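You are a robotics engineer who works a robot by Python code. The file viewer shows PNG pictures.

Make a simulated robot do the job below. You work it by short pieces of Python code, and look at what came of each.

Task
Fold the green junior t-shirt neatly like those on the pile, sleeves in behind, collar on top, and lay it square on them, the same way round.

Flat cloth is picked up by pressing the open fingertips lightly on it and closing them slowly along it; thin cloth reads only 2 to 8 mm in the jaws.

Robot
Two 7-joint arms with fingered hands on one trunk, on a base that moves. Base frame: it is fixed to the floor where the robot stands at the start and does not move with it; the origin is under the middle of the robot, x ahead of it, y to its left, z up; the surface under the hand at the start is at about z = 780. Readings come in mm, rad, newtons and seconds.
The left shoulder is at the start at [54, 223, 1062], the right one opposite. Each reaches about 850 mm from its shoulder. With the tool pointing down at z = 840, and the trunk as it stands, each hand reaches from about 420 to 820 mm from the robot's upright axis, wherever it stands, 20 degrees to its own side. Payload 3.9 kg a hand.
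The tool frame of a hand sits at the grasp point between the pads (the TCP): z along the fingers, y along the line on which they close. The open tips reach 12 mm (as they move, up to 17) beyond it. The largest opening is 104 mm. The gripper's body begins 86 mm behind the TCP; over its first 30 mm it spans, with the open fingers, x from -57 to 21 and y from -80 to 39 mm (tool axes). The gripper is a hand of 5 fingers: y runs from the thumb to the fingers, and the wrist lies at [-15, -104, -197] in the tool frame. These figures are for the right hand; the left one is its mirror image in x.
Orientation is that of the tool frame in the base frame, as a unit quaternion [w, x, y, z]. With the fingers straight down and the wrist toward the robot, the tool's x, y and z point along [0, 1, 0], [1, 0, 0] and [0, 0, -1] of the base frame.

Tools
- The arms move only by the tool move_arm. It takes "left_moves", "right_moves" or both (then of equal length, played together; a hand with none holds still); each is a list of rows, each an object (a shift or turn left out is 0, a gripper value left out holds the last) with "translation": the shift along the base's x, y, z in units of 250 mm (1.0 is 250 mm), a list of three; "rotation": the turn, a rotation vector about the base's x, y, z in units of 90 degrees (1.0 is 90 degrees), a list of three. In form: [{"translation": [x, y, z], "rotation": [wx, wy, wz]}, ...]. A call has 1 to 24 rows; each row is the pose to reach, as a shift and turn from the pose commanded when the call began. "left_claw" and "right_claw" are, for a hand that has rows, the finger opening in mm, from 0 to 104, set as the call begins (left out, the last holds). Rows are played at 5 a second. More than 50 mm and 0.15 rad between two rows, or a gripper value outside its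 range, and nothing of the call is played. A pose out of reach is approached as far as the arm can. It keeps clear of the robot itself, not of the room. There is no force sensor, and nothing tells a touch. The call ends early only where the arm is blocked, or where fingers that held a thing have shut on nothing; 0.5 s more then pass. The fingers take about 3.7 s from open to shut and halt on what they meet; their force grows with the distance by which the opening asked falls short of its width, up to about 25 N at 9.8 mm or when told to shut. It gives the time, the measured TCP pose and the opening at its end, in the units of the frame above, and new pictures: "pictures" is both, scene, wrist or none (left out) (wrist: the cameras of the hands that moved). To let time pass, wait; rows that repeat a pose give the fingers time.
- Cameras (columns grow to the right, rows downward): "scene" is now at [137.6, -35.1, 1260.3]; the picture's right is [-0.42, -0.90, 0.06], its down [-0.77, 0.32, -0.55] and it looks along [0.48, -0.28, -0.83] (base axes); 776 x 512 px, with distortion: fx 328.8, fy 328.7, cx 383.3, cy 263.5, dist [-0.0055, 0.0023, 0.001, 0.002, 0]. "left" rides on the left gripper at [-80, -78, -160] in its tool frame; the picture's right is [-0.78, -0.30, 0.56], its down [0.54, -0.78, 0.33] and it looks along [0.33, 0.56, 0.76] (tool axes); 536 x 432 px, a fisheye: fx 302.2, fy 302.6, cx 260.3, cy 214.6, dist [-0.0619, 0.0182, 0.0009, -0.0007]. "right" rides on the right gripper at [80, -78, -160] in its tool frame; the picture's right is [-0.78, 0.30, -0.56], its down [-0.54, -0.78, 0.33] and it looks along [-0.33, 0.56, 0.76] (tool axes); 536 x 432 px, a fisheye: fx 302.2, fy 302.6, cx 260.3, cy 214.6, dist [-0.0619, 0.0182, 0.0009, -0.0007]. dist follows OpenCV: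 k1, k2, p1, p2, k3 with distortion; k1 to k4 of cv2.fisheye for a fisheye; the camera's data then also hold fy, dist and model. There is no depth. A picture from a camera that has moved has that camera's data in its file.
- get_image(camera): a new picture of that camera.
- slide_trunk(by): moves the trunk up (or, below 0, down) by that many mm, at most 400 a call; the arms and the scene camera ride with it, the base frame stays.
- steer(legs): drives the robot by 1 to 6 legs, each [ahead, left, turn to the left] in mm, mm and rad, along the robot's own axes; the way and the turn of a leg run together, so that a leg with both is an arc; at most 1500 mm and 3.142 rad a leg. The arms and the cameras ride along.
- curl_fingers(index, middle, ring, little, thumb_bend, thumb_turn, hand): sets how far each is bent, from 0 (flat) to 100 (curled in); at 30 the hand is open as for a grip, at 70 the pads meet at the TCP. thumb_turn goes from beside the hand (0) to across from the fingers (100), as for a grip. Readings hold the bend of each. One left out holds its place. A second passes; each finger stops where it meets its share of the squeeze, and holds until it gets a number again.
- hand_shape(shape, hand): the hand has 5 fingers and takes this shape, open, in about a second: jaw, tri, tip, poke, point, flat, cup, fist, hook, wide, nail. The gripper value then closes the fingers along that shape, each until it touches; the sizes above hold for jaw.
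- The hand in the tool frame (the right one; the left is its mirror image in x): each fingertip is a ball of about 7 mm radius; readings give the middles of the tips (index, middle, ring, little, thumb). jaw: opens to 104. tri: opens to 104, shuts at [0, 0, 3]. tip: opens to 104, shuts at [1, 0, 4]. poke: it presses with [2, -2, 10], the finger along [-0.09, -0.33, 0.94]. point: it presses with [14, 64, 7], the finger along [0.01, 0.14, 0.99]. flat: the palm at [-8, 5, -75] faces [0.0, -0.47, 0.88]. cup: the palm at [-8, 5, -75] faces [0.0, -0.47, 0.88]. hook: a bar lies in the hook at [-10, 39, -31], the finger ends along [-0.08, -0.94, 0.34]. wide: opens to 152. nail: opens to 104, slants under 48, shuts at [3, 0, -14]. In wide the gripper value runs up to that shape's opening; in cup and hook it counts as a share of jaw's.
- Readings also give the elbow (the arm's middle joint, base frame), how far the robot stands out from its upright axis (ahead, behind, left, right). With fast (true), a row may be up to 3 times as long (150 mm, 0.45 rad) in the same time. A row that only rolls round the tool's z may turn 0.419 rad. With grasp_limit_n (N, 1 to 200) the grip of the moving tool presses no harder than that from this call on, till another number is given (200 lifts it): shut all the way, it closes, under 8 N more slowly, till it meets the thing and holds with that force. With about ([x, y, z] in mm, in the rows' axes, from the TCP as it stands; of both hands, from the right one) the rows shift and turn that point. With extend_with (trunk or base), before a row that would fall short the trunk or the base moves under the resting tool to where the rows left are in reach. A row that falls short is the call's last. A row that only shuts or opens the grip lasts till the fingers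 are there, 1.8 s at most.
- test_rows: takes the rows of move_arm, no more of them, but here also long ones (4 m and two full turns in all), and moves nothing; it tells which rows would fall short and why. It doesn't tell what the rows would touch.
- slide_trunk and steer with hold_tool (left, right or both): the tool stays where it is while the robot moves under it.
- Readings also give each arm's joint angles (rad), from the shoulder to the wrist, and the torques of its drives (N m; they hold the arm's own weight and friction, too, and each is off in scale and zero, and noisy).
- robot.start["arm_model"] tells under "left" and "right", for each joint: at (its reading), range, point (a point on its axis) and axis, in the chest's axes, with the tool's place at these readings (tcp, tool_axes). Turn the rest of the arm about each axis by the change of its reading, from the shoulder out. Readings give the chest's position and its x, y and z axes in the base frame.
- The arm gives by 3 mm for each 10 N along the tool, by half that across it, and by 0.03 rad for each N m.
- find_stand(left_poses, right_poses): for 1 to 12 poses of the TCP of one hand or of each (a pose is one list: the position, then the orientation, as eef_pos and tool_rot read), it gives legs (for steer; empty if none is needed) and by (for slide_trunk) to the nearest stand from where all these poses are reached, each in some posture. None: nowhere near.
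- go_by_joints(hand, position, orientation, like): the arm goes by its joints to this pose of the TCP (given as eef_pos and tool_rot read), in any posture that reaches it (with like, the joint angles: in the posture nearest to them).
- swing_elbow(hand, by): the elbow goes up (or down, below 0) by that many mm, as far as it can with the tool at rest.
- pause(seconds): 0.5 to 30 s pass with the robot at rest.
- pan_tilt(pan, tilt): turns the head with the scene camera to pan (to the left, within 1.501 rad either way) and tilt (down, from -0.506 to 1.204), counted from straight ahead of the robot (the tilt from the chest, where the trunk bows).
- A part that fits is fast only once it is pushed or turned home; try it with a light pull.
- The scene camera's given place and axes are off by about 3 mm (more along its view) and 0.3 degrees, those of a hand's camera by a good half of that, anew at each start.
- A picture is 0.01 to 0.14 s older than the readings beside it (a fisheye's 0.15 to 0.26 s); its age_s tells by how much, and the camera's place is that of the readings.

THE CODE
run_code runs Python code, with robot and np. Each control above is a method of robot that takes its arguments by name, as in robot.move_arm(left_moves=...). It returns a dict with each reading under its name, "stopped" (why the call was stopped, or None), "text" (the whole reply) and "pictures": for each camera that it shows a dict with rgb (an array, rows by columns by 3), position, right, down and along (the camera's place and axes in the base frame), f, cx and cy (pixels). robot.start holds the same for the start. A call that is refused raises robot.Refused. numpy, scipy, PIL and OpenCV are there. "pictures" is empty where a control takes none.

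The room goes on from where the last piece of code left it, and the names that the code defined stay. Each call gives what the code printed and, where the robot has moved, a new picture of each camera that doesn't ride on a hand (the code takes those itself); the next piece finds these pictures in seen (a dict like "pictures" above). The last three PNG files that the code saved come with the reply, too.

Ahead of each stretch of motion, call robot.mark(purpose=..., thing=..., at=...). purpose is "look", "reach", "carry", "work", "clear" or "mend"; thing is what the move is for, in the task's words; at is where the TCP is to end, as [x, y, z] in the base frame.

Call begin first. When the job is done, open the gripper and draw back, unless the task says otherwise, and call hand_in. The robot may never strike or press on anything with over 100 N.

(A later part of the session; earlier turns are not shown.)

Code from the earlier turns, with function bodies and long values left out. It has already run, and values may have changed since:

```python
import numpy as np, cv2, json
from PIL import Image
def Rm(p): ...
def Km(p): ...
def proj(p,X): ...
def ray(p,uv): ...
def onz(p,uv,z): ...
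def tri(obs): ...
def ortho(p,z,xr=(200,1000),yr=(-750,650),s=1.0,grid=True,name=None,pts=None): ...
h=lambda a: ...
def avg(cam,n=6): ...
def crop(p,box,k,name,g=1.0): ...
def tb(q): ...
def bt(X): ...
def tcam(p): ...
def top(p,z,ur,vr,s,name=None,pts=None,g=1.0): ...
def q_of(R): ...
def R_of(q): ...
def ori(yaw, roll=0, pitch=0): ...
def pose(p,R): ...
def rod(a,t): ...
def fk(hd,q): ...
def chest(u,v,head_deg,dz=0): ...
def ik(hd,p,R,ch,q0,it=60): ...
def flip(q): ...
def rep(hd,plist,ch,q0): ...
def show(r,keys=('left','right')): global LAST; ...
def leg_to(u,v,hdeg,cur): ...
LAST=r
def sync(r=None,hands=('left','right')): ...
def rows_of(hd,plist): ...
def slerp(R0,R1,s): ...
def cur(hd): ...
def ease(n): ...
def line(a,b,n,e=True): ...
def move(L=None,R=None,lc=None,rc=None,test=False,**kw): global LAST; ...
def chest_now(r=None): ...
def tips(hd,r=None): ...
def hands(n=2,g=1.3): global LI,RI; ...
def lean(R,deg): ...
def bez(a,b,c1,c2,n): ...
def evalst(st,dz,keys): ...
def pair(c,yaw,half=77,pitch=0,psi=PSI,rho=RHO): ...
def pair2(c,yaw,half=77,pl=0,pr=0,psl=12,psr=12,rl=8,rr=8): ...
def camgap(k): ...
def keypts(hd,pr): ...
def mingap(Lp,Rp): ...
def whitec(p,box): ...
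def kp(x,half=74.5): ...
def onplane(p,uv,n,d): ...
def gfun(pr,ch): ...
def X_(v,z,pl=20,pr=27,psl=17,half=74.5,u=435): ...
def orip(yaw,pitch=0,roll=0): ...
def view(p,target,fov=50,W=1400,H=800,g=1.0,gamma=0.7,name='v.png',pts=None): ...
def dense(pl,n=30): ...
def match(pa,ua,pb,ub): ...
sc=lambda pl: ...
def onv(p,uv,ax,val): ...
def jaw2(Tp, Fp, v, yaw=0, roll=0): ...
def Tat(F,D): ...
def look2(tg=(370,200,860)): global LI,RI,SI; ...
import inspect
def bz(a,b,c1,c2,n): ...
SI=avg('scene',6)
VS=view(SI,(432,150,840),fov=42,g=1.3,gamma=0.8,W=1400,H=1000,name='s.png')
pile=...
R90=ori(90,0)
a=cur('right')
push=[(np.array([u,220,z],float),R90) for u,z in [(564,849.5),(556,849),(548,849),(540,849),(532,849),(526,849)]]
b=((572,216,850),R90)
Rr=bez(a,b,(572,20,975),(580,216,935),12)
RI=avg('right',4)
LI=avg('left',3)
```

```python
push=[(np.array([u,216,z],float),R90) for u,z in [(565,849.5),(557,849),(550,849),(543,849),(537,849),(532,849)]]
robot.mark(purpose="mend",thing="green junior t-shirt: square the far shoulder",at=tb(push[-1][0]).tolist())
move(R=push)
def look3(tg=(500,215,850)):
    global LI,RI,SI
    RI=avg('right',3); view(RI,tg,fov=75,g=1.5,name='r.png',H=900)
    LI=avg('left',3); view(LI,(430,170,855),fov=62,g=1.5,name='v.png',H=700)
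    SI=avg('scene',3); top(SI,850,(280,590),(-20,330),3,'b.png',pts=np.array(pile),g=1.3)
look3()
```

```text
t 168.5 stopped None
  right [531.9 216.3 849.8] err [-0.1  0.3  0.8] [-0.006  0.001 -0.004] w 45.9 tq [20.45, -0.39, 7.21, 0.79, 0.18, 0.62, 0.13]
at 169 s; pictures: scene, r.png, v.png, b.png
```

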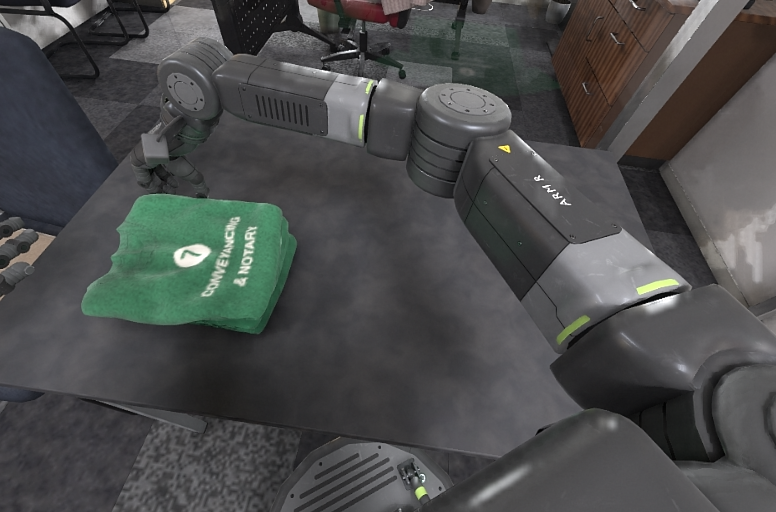

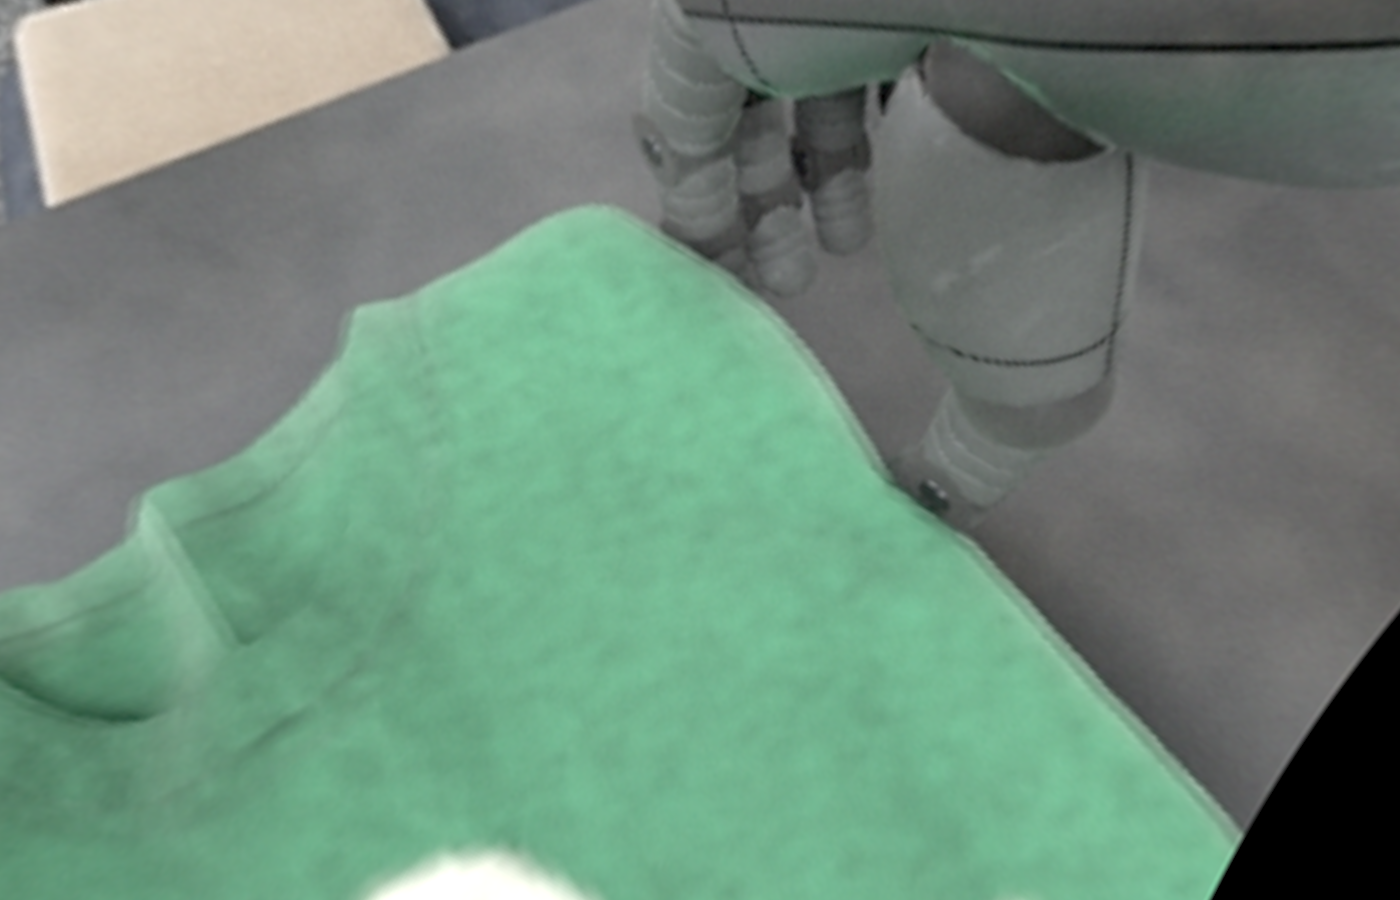

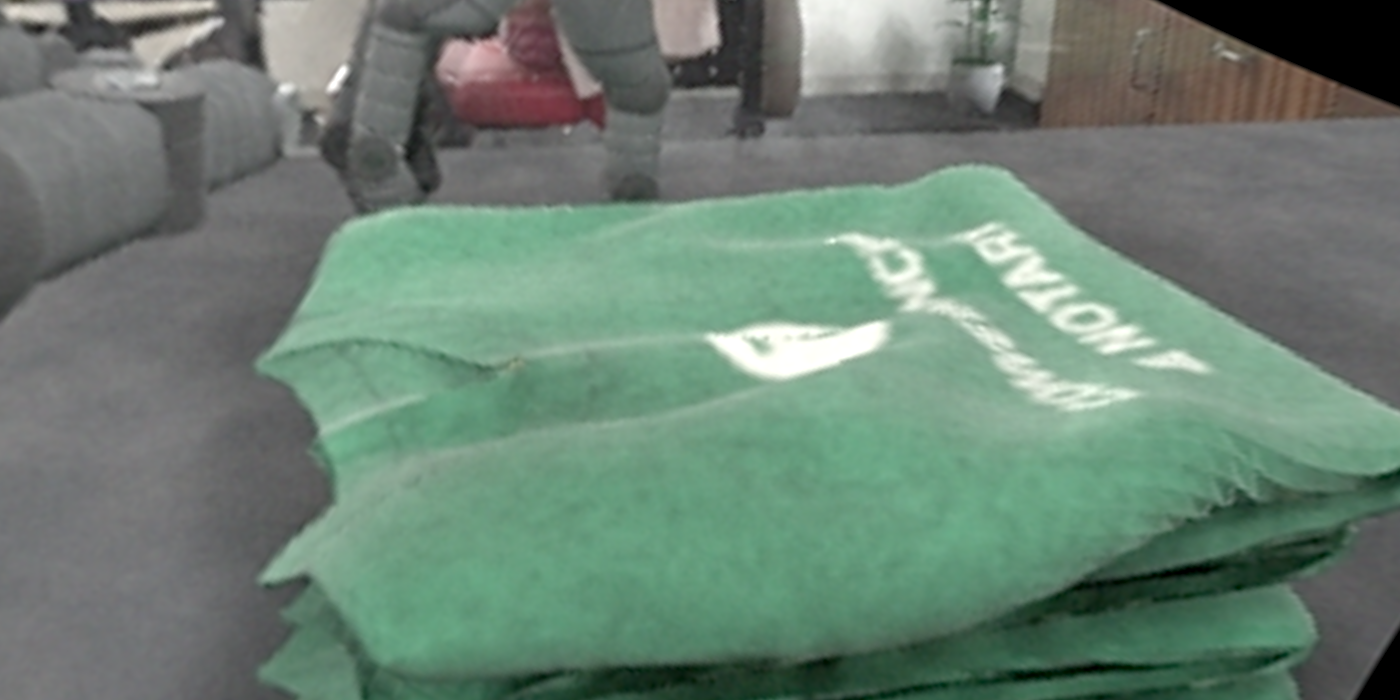

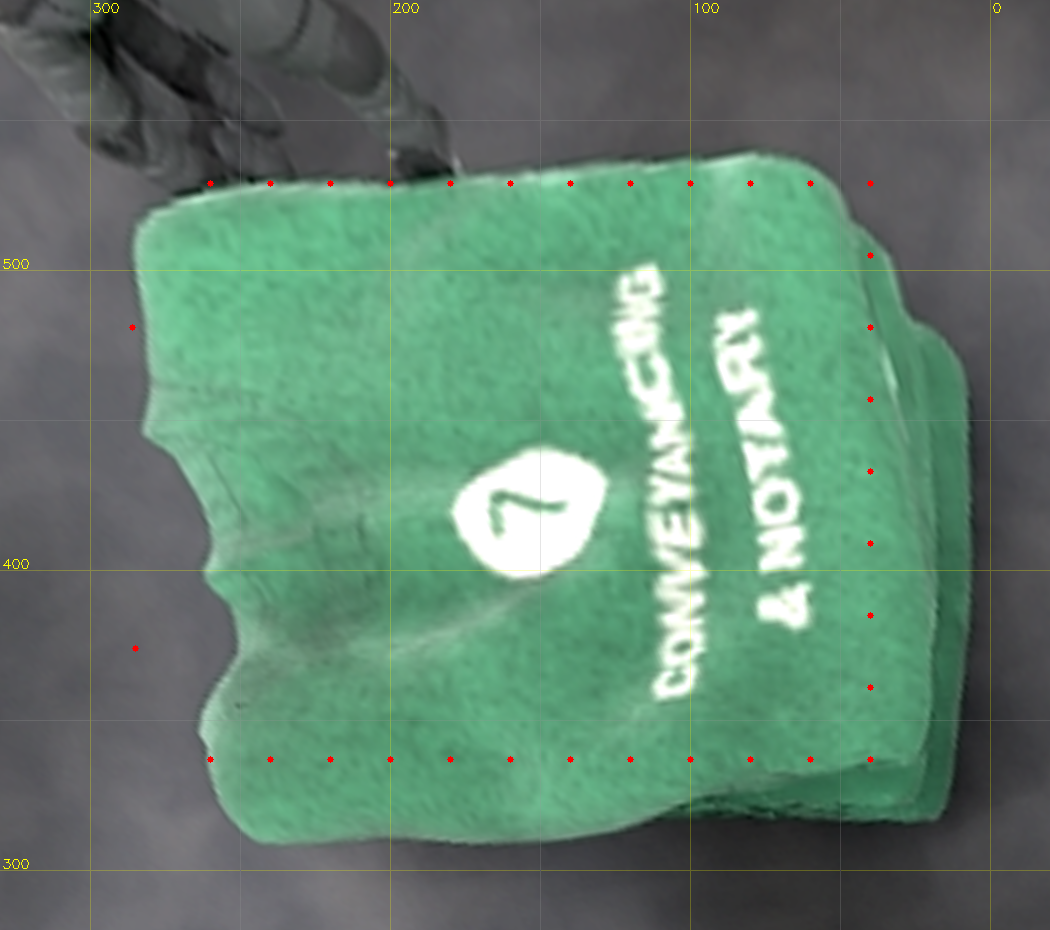

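```python
FT=np.array(LAST['left_fingertips']);print(FT)
MID=FT[1]
def bytip(tip,R,off=None):
    off=MID if off is None else off
    return (np.array(tip,float)-bt(R@off),R)
p0,R0=cur('left'); t0=p0+bt(R0@MID); print(t0)
t1=np.array([288,198,845.])
n=11
TP=bz(t0,t1,t0+np.array([-40,-35,-5]),t1+np.array([-5,10,55]),n)
pit=27+(-33-27)*np.array(ease(n))
L=[bytip(q,orip(0,a)) for q,a in zip(TP,pit)]
for (q,_),t in zip(L,TP): print(q.round(0),t.round(0))
RP=orip(0,-33)
pushL=[bytip((u,198,844),RP) for u in (296,304,312,320,328,336,344)]
r=move(L=L+pushL,test=True)
print(bt(FT@RP.T+tb(pushL[-1][0])).round(0))
```

```text
[[-12.2  93.1 -21.2]
 [ 10.7 105.6 -19.5]
 [ 32.9  97.5 -23.9]
 [ 54.8  76.1 -36.9]
 [-41.3  55.2 -46.8]]
[379.23747421 302.7        943.31602399]
[284. 286. 882.] [372. 297. 942.]
[270. 277. 887.] [363. 288. 940.]
[253. 266. 891.] [351. 276. 935.]
[235. 252. 895.] [337. 263. 928.]
[218. 238. 898.] [323. 248. 919.]
[203. 223. 899.] [311. 234. 907.]
[193. 211. 899.] [300. 221. 893.]
[187. 201. 896.] [293. 211. 879.]
[185. 194. 893.] [289. 204. 866.]
[186. 189. 889.] [288. 200. 854.]
[189. 187. 886.] [288. 198. 845.]
every row is in reach
left fingertips at the last pose, as now bent (base frame): [[286.0, 247.0, 852.0], [291.0, 271.0, 844.0], [282.0, 292.0, 852.0], [266.0, 311.0, 875.0], [276.0, 214.0, 894.0]]
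[[334. 175. 852.]
 [344. 198. 844.]
 [340. 220. 852.]
 [329. 242. 875.]
 [317. 146. 894.]]
at 169 s; pictures: scene
```

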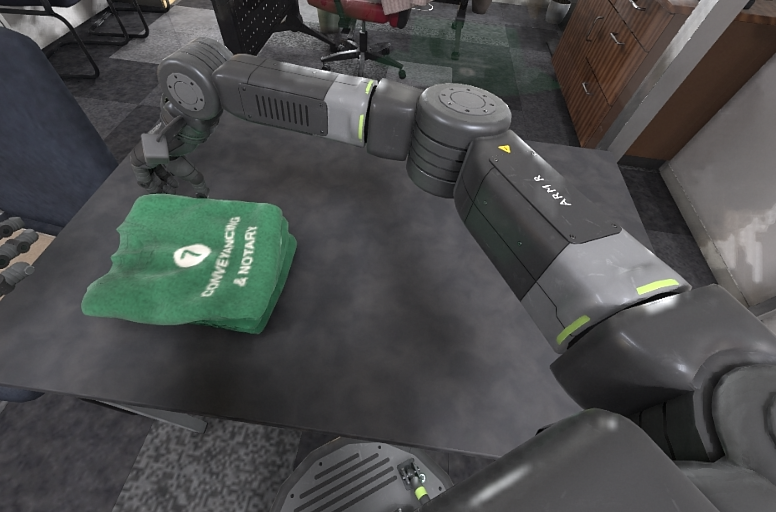

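```python
t1=np.array([288,194,845.])
TP=bz(t0,t1,t0+np.array([-40,-35,-5]),t1+np.array([-5,10,55]),n)
yw=9*np.array(ease(n))
L=[bytip(q,orip(y,a)) for q,a,y in zip(TP,pit,yw)]
RP=orip(9,-33)
pushL=[bytip((u,194,844),RP) for u in (295,303,310,317,323,328)]
r=move(L=L+pushL,test=True)
if 'every row' in r['text']:
    robot.mark(purpose="mend",thing="green junior t-shirt: square the near edge",at=tb(pushL[-1][0]).tolist())
    move(L=L+pushL)
    print(tips('left').round(0))
    def look4():
        global LI,RI,SI
        RI=avg('right',2); view(RI,(470,215,850),fov=85,g=1.5,name='r.png',H=900)
        LI=avg('left',2); view(LI,(370,190,855),fov=75,g=1.5,name='v.png',H=900)
        SI=avg('scene',3); top(SI,850,(280,590),(-20,330),3,'b.png',pts=np.array(pile),g=1.3)
    look4()
```

```text
every row is in reach
left fingertips at the last pose, as now bent (base frame): [[275.0, 239.0, 852.0], [276.0, 264.0, 844.0], [264.0, 283.0, 852.0], [245.0, 299.0, 875.0], [271.0, 205.0, 894.0]]
t 172.6 stopped None
  left [230.7 169.7 886.3] err [-1.   1.7  1.1] [ 0.002 -0.006  0.004] w 0.0 tq [12.54, 0.51, 4.85, -0.73, -0.51, 0.52, -0.16]
[[321. 172. 854.]
 [321. 196. 844.]
 [319. 217. 854.]
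 [305. 237. 876.]
 [308. 141. 895.]]
at 173 s; pictures: scene, r.png, v.png, b.png
```

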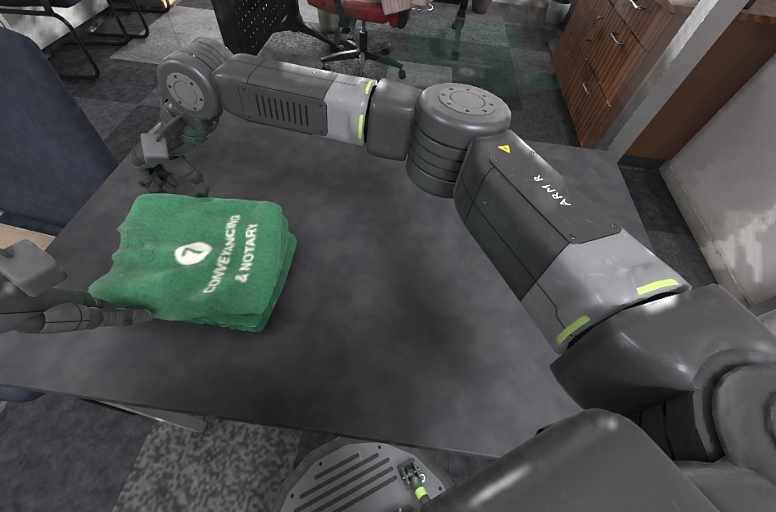

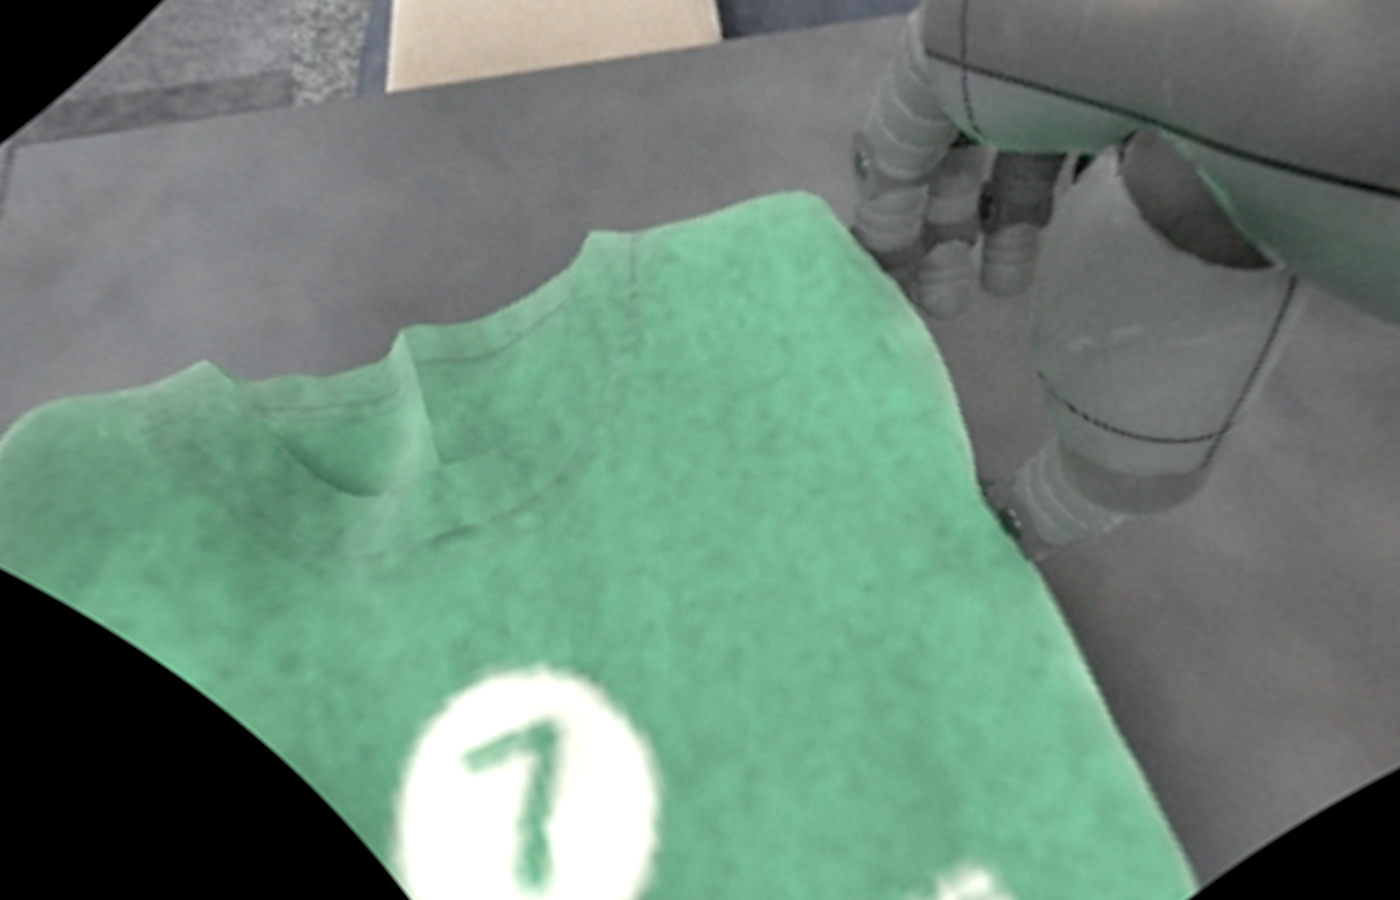

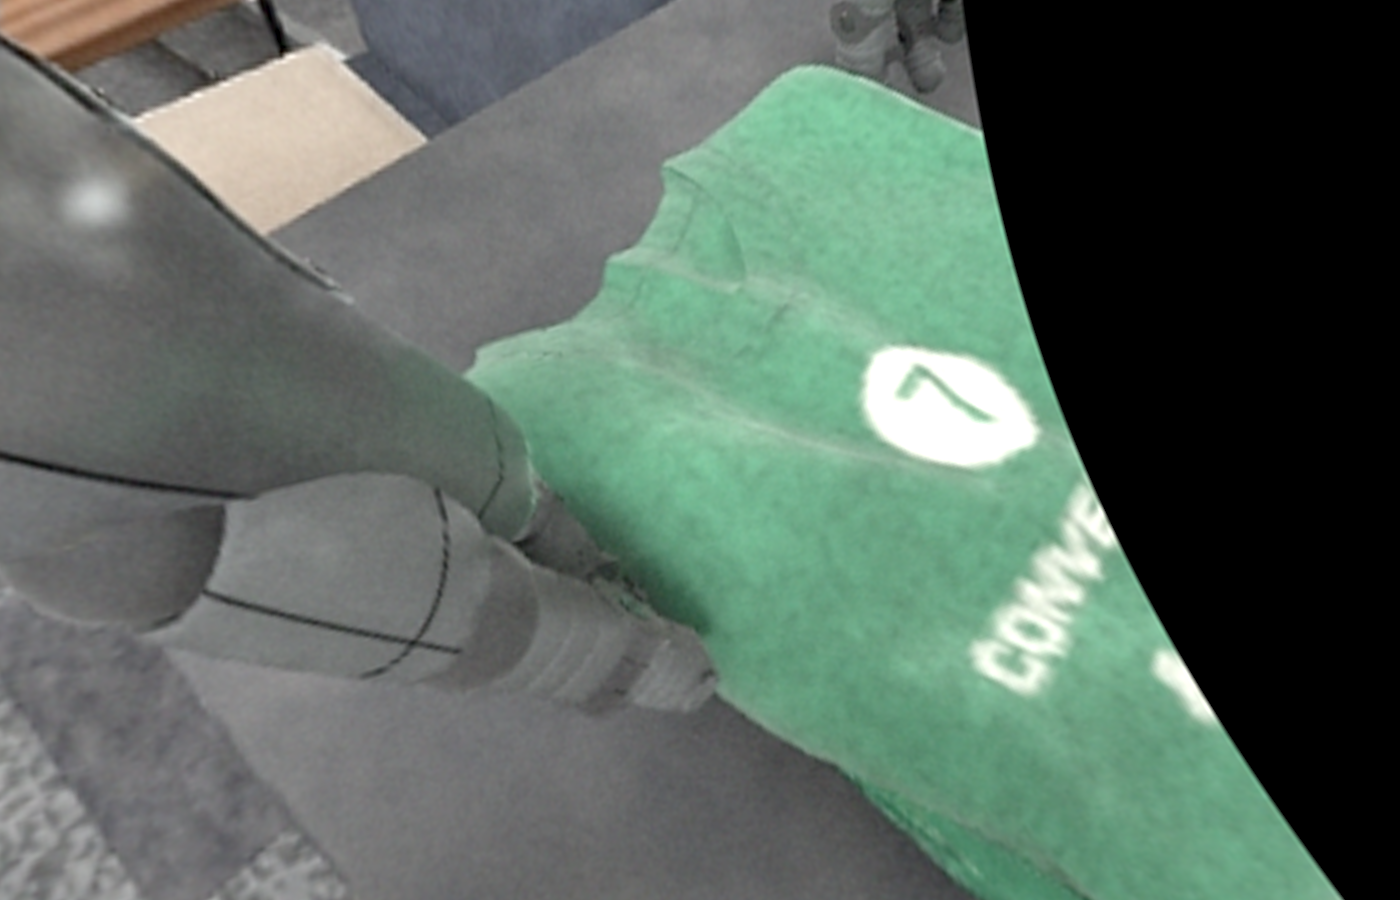

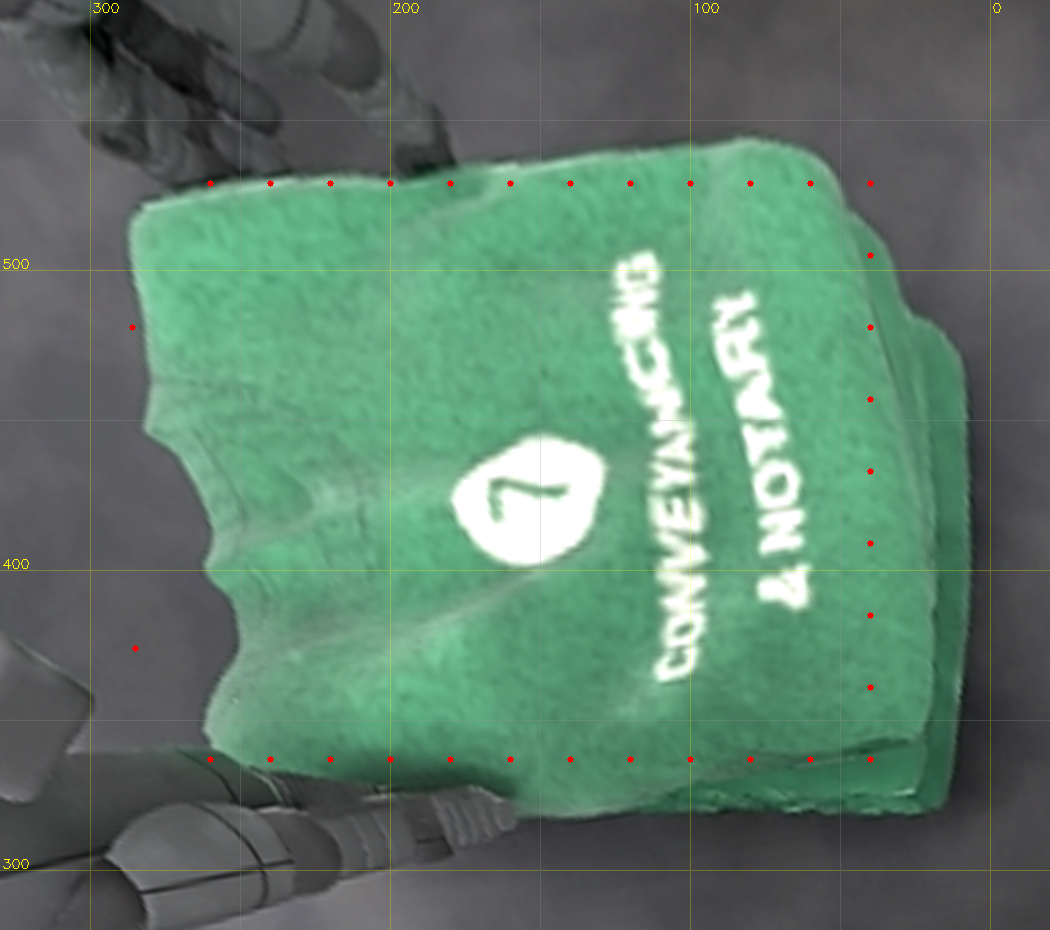

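```python
print(np.array(LAST['left_fingertips']),LAST['left_bend'])
print(bt(SI['position']),bt(VS['position']))
VS2=view(SI,(432,150,840),fov=42,g=1.3,gamma=0.8,W=1400,H=1000,name='s.png')
a_=VS['rgb'].astype(float).mean(2); b_=VS2['rgb'].astype(float).mean(2)
im=np.stack([VS['rgb'][...,1],VS2['rgb'][...,1],VS2['rgb'][...,1]],-1)
Image.fromarray(im).save('d.png')
crop(LI,(0,0,536,432),2,'l.png',1.5)
```

```text
[[-12.2  93.1 -21.2]
 [ 11.5 101.3 -14.1]
 [ 32.9  97.5 -23.9]
 [ 54.8  76.1 -36.9]
 [-40.9  55.9 -46.1]] [1.0, 4.0, 0.0, 0.0, 32.0, 0.0]
[ 177.19918851 -133.9954387  1261.2       ] [ 177.07913105 -135.404547   1261.1       ]
at 173 s; pictures: s.png, d.png, l.png
```

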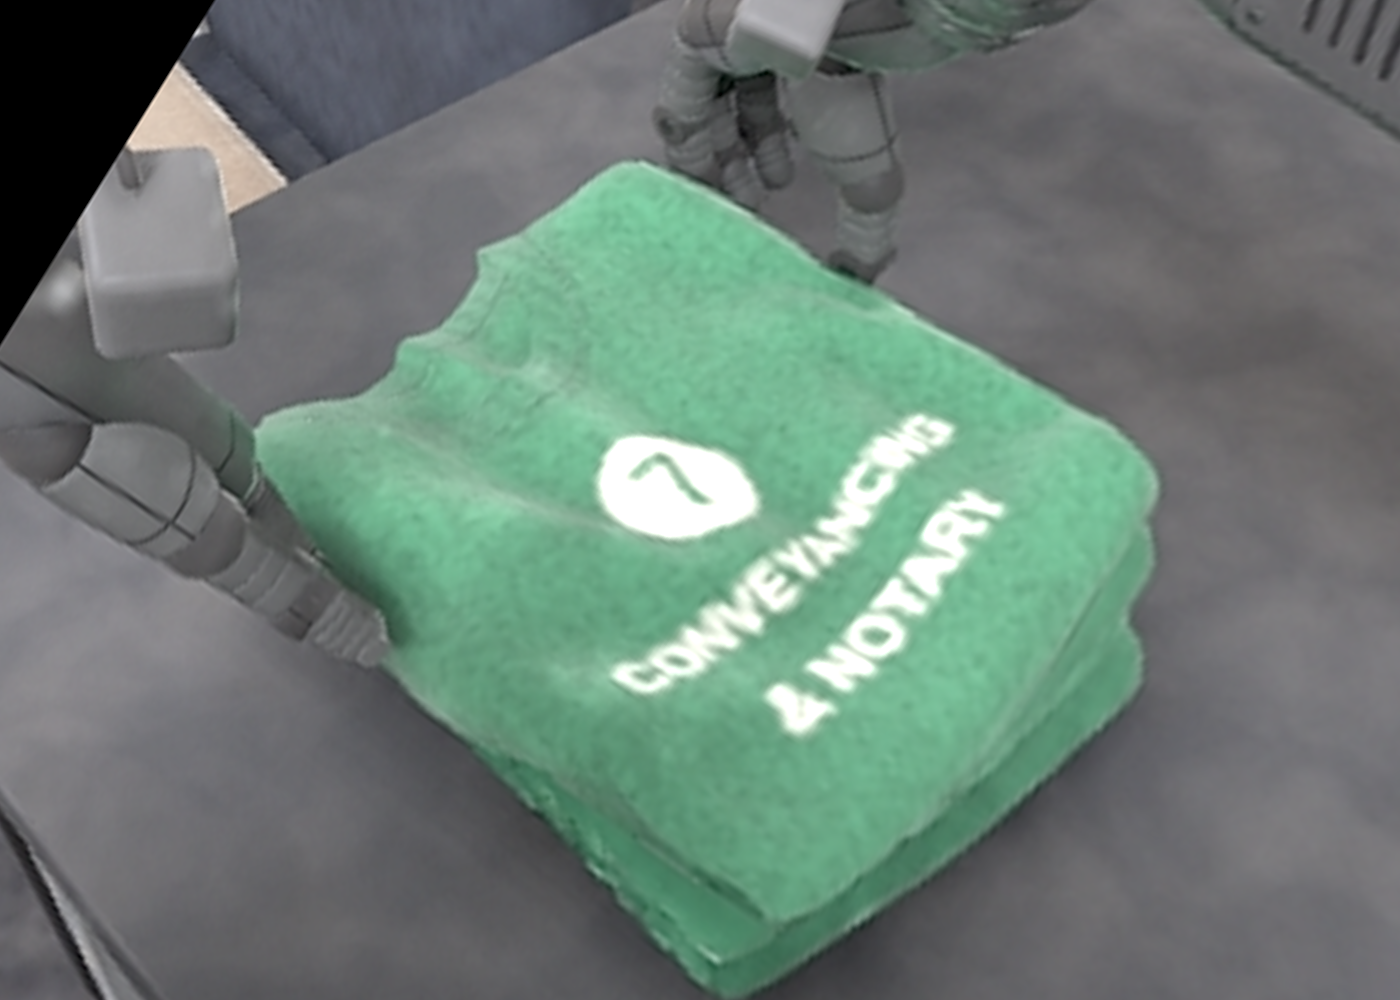

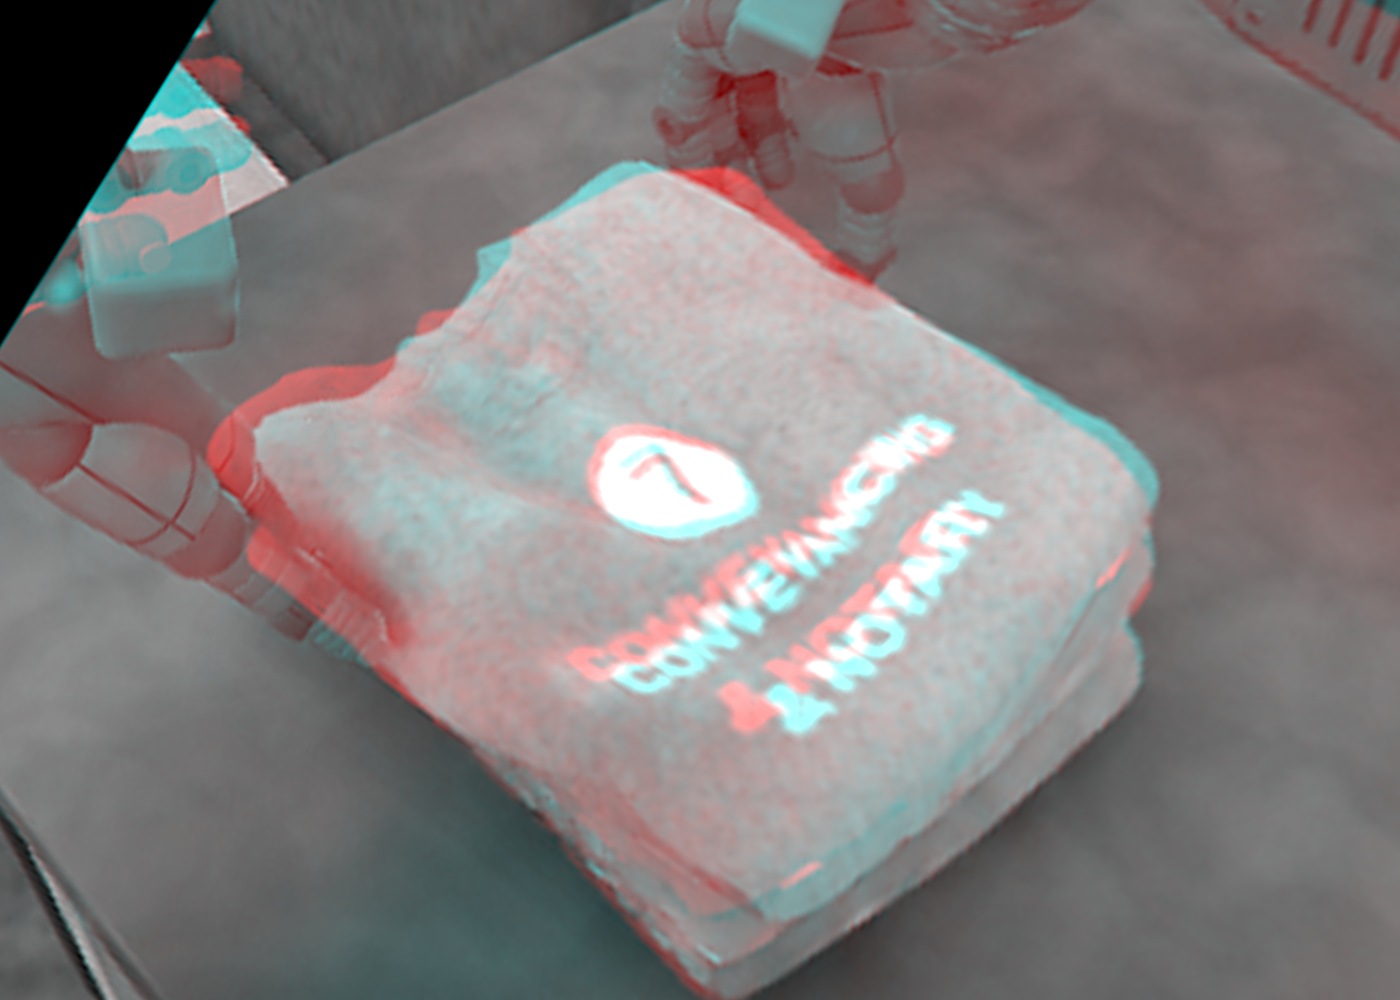

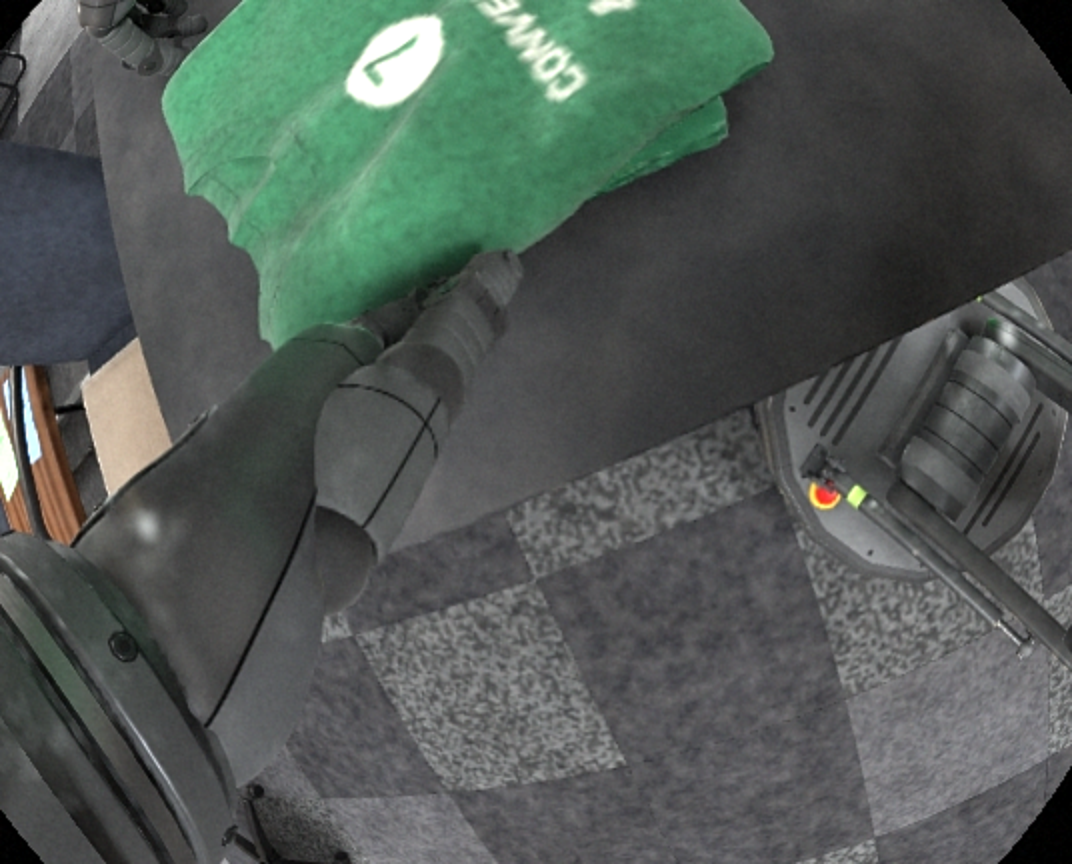

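```python
def rotp(p,al,c=(430,150)):
    a=np.radians(al);M=np.array([[np.cos(a),-np.sin(a)],[np.sin(a),np.cos(a)]])
    q=np.array(p,float);q[:2]=M@(q[:2]-c)+c;return q
seq=[(323,846,0),(323,851,0),(326,854,-0.6),(330,854,-1.8),(333,854,-3.1),(336,854,-4.4),(338,854,-5.6),(339,854,-6.5)]
L=[bytip(rotp((u,194,z),al),orip(9+al*0.5,-33)) for u,z,al in seq]
Rr=[(rotp((532,216,849.5),al),ori(90+al,0)) for u,z,al in seq]
for l,r_ in zip(L,Rr): print((l[0]+bt(l[1]@MID)).round(0),r_[0].round(0))
r=move(L=L,R=Rr,test=True)
if 'fall' not in r['text']:
    robot.mark(purpose="mend",thing="green junior t-shirt: turn it square between both hands",at=tb(L[-1][0]).tolist())
    move(L=L,R=Rr)
    print(tips('left').round(0),LAST['left_bend'],tips('right').round(0))
    look4()
```

```text
[323. 194. 846.] [532. 216. 850.]
[323. 194. 851.] [532. 216. 850.]
[326. 195. 854.] [533. 215. 850.]
[331. 197. 854.] [534. 213. 850.]
[336. 199. 854.] [535. 210. 850.]
[340. 201. 854.] [537. 208. 850.]
[343. 203. 854.] [538. 206. 850.]
[345. 204. 854.] [539. 204. 850.]
every row is in reach
left fingertips at the last pose, as now bent (base frame): [[288.0, 252.0, 862.0], [287.0, 275.0, 852.0], [279.0, 297.0, 862.0], [261.0, 314.0, 885.0], [281.0, 219.0, 904.0]]
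right fingertips at the last pose, as now bent (base frame): [[469.0, 350.0, 845.0], [486.0, 351.0, 846.0], [503.0, 354.0, 849.0], [518.0, 357.0, 862.0], [482.0, 289.0, 847.0]]
t 175.7 stopped None
  left [247.4 184.4 895.6] err [0.5 0.9 0.4] [ 0.001 -0.005  0.003] w 0.0 tq [13.49, 0.55, 5.62, -0.13, -0.16, 0.13, -0.06]
  right [538.7 204.3 849.8] err [-0.2  0.2  0.3] [-0.004  0.003  0.003] w 45.9 tq [19.68, 0.16, 7.57, 0.61, 0.14, 0.58, 0.1]
[[338. 181. 863.]
 [345. 205. 854.]
 [338. 227. 863.]
 [325. 248. 886.]
 [324. 151. 905.]] [1.0, 0.0, 0.0, 0.0, 32.0, 0.0] [[536. 235. 846.]
 [553. 232. 845.]
 [570. 232. 849.]
 [585. 231. 862.]
 [535. 174. 847.]]
at 178 s; pictures: scene, r.png, v.png, b.png
```

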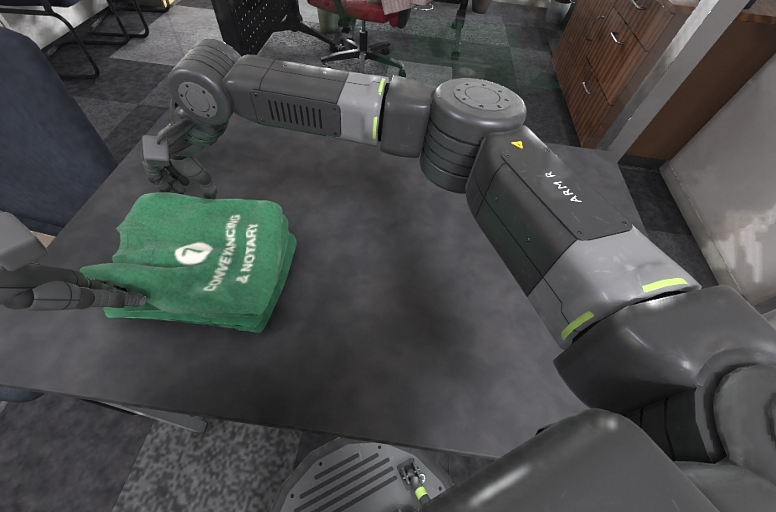

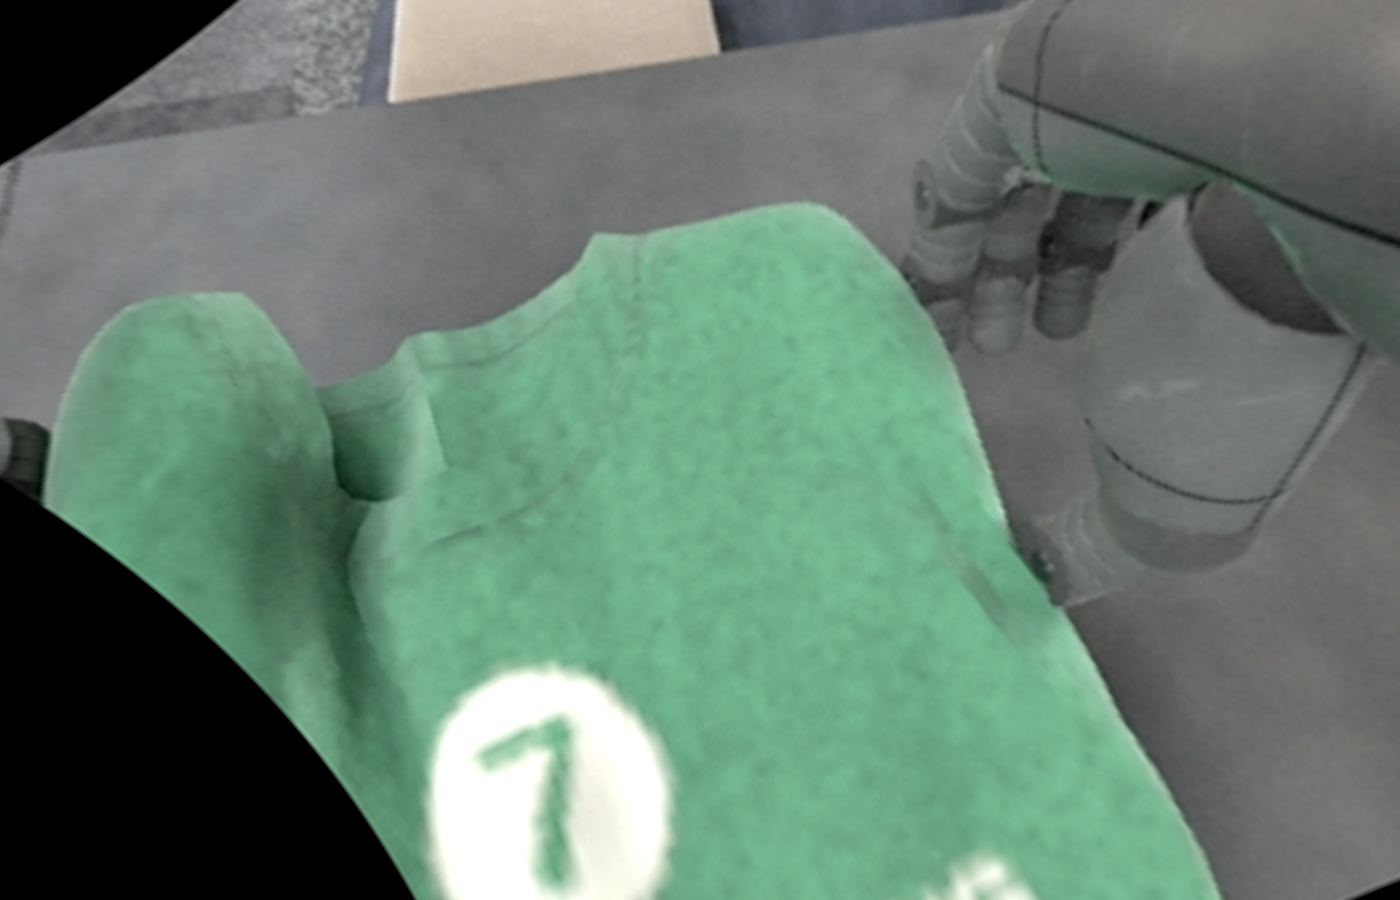

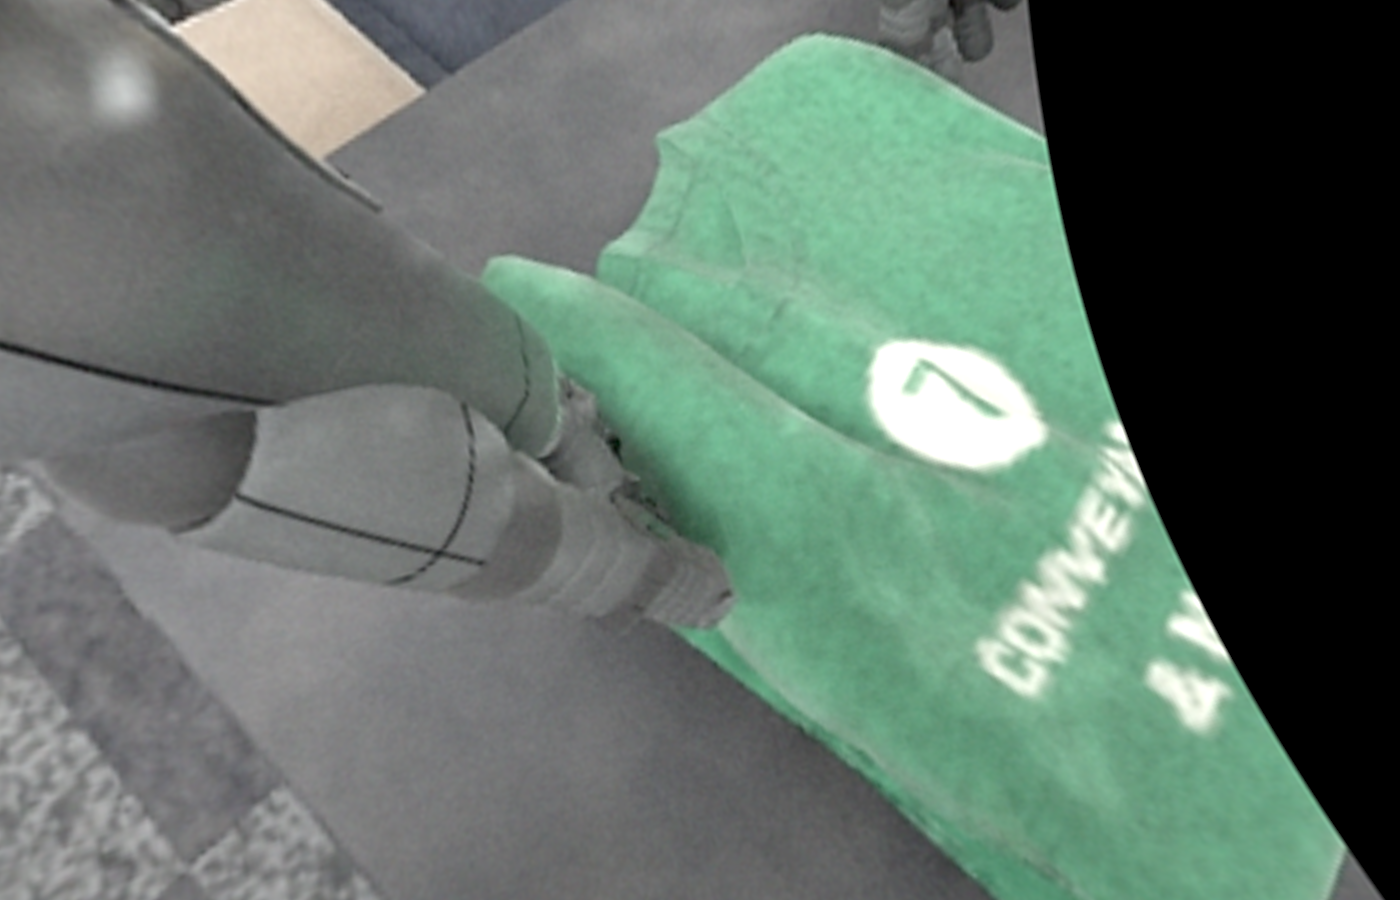

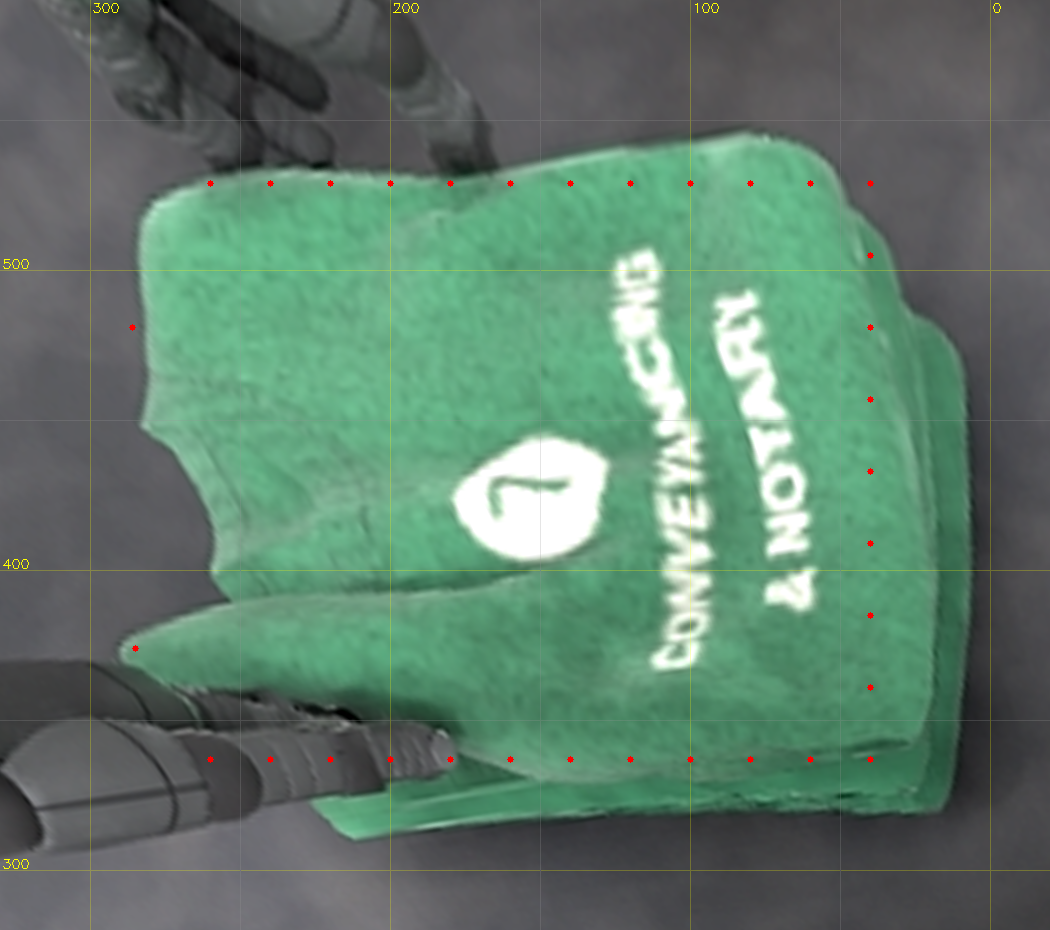

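```python
SI=avg('scene',10)
def enh(p,name,tg=(400,90,820),fov=30):
    vc=view(p,tg,fov=fov,g=1.6,gamma=0.8,W=1400,H=900,name=name)
    g=vc['rgb'].astype(np.float32); bl=cv2.GaussianBlur(g,(0,0),25)
    Image.fromarray(((g-bl)*2.5+bl).clip(0,255).astype(np.uint8)).save(name); return vc
E1=enh(SI,'e1.png'); E0=enh(VS,'e0.png')
LI=avg('left',4); E2=enh(LI,'e2.png',(350,80,830),50)
```

```text
at 179 s; pictures: e1.png, e0.png, e2.png
```

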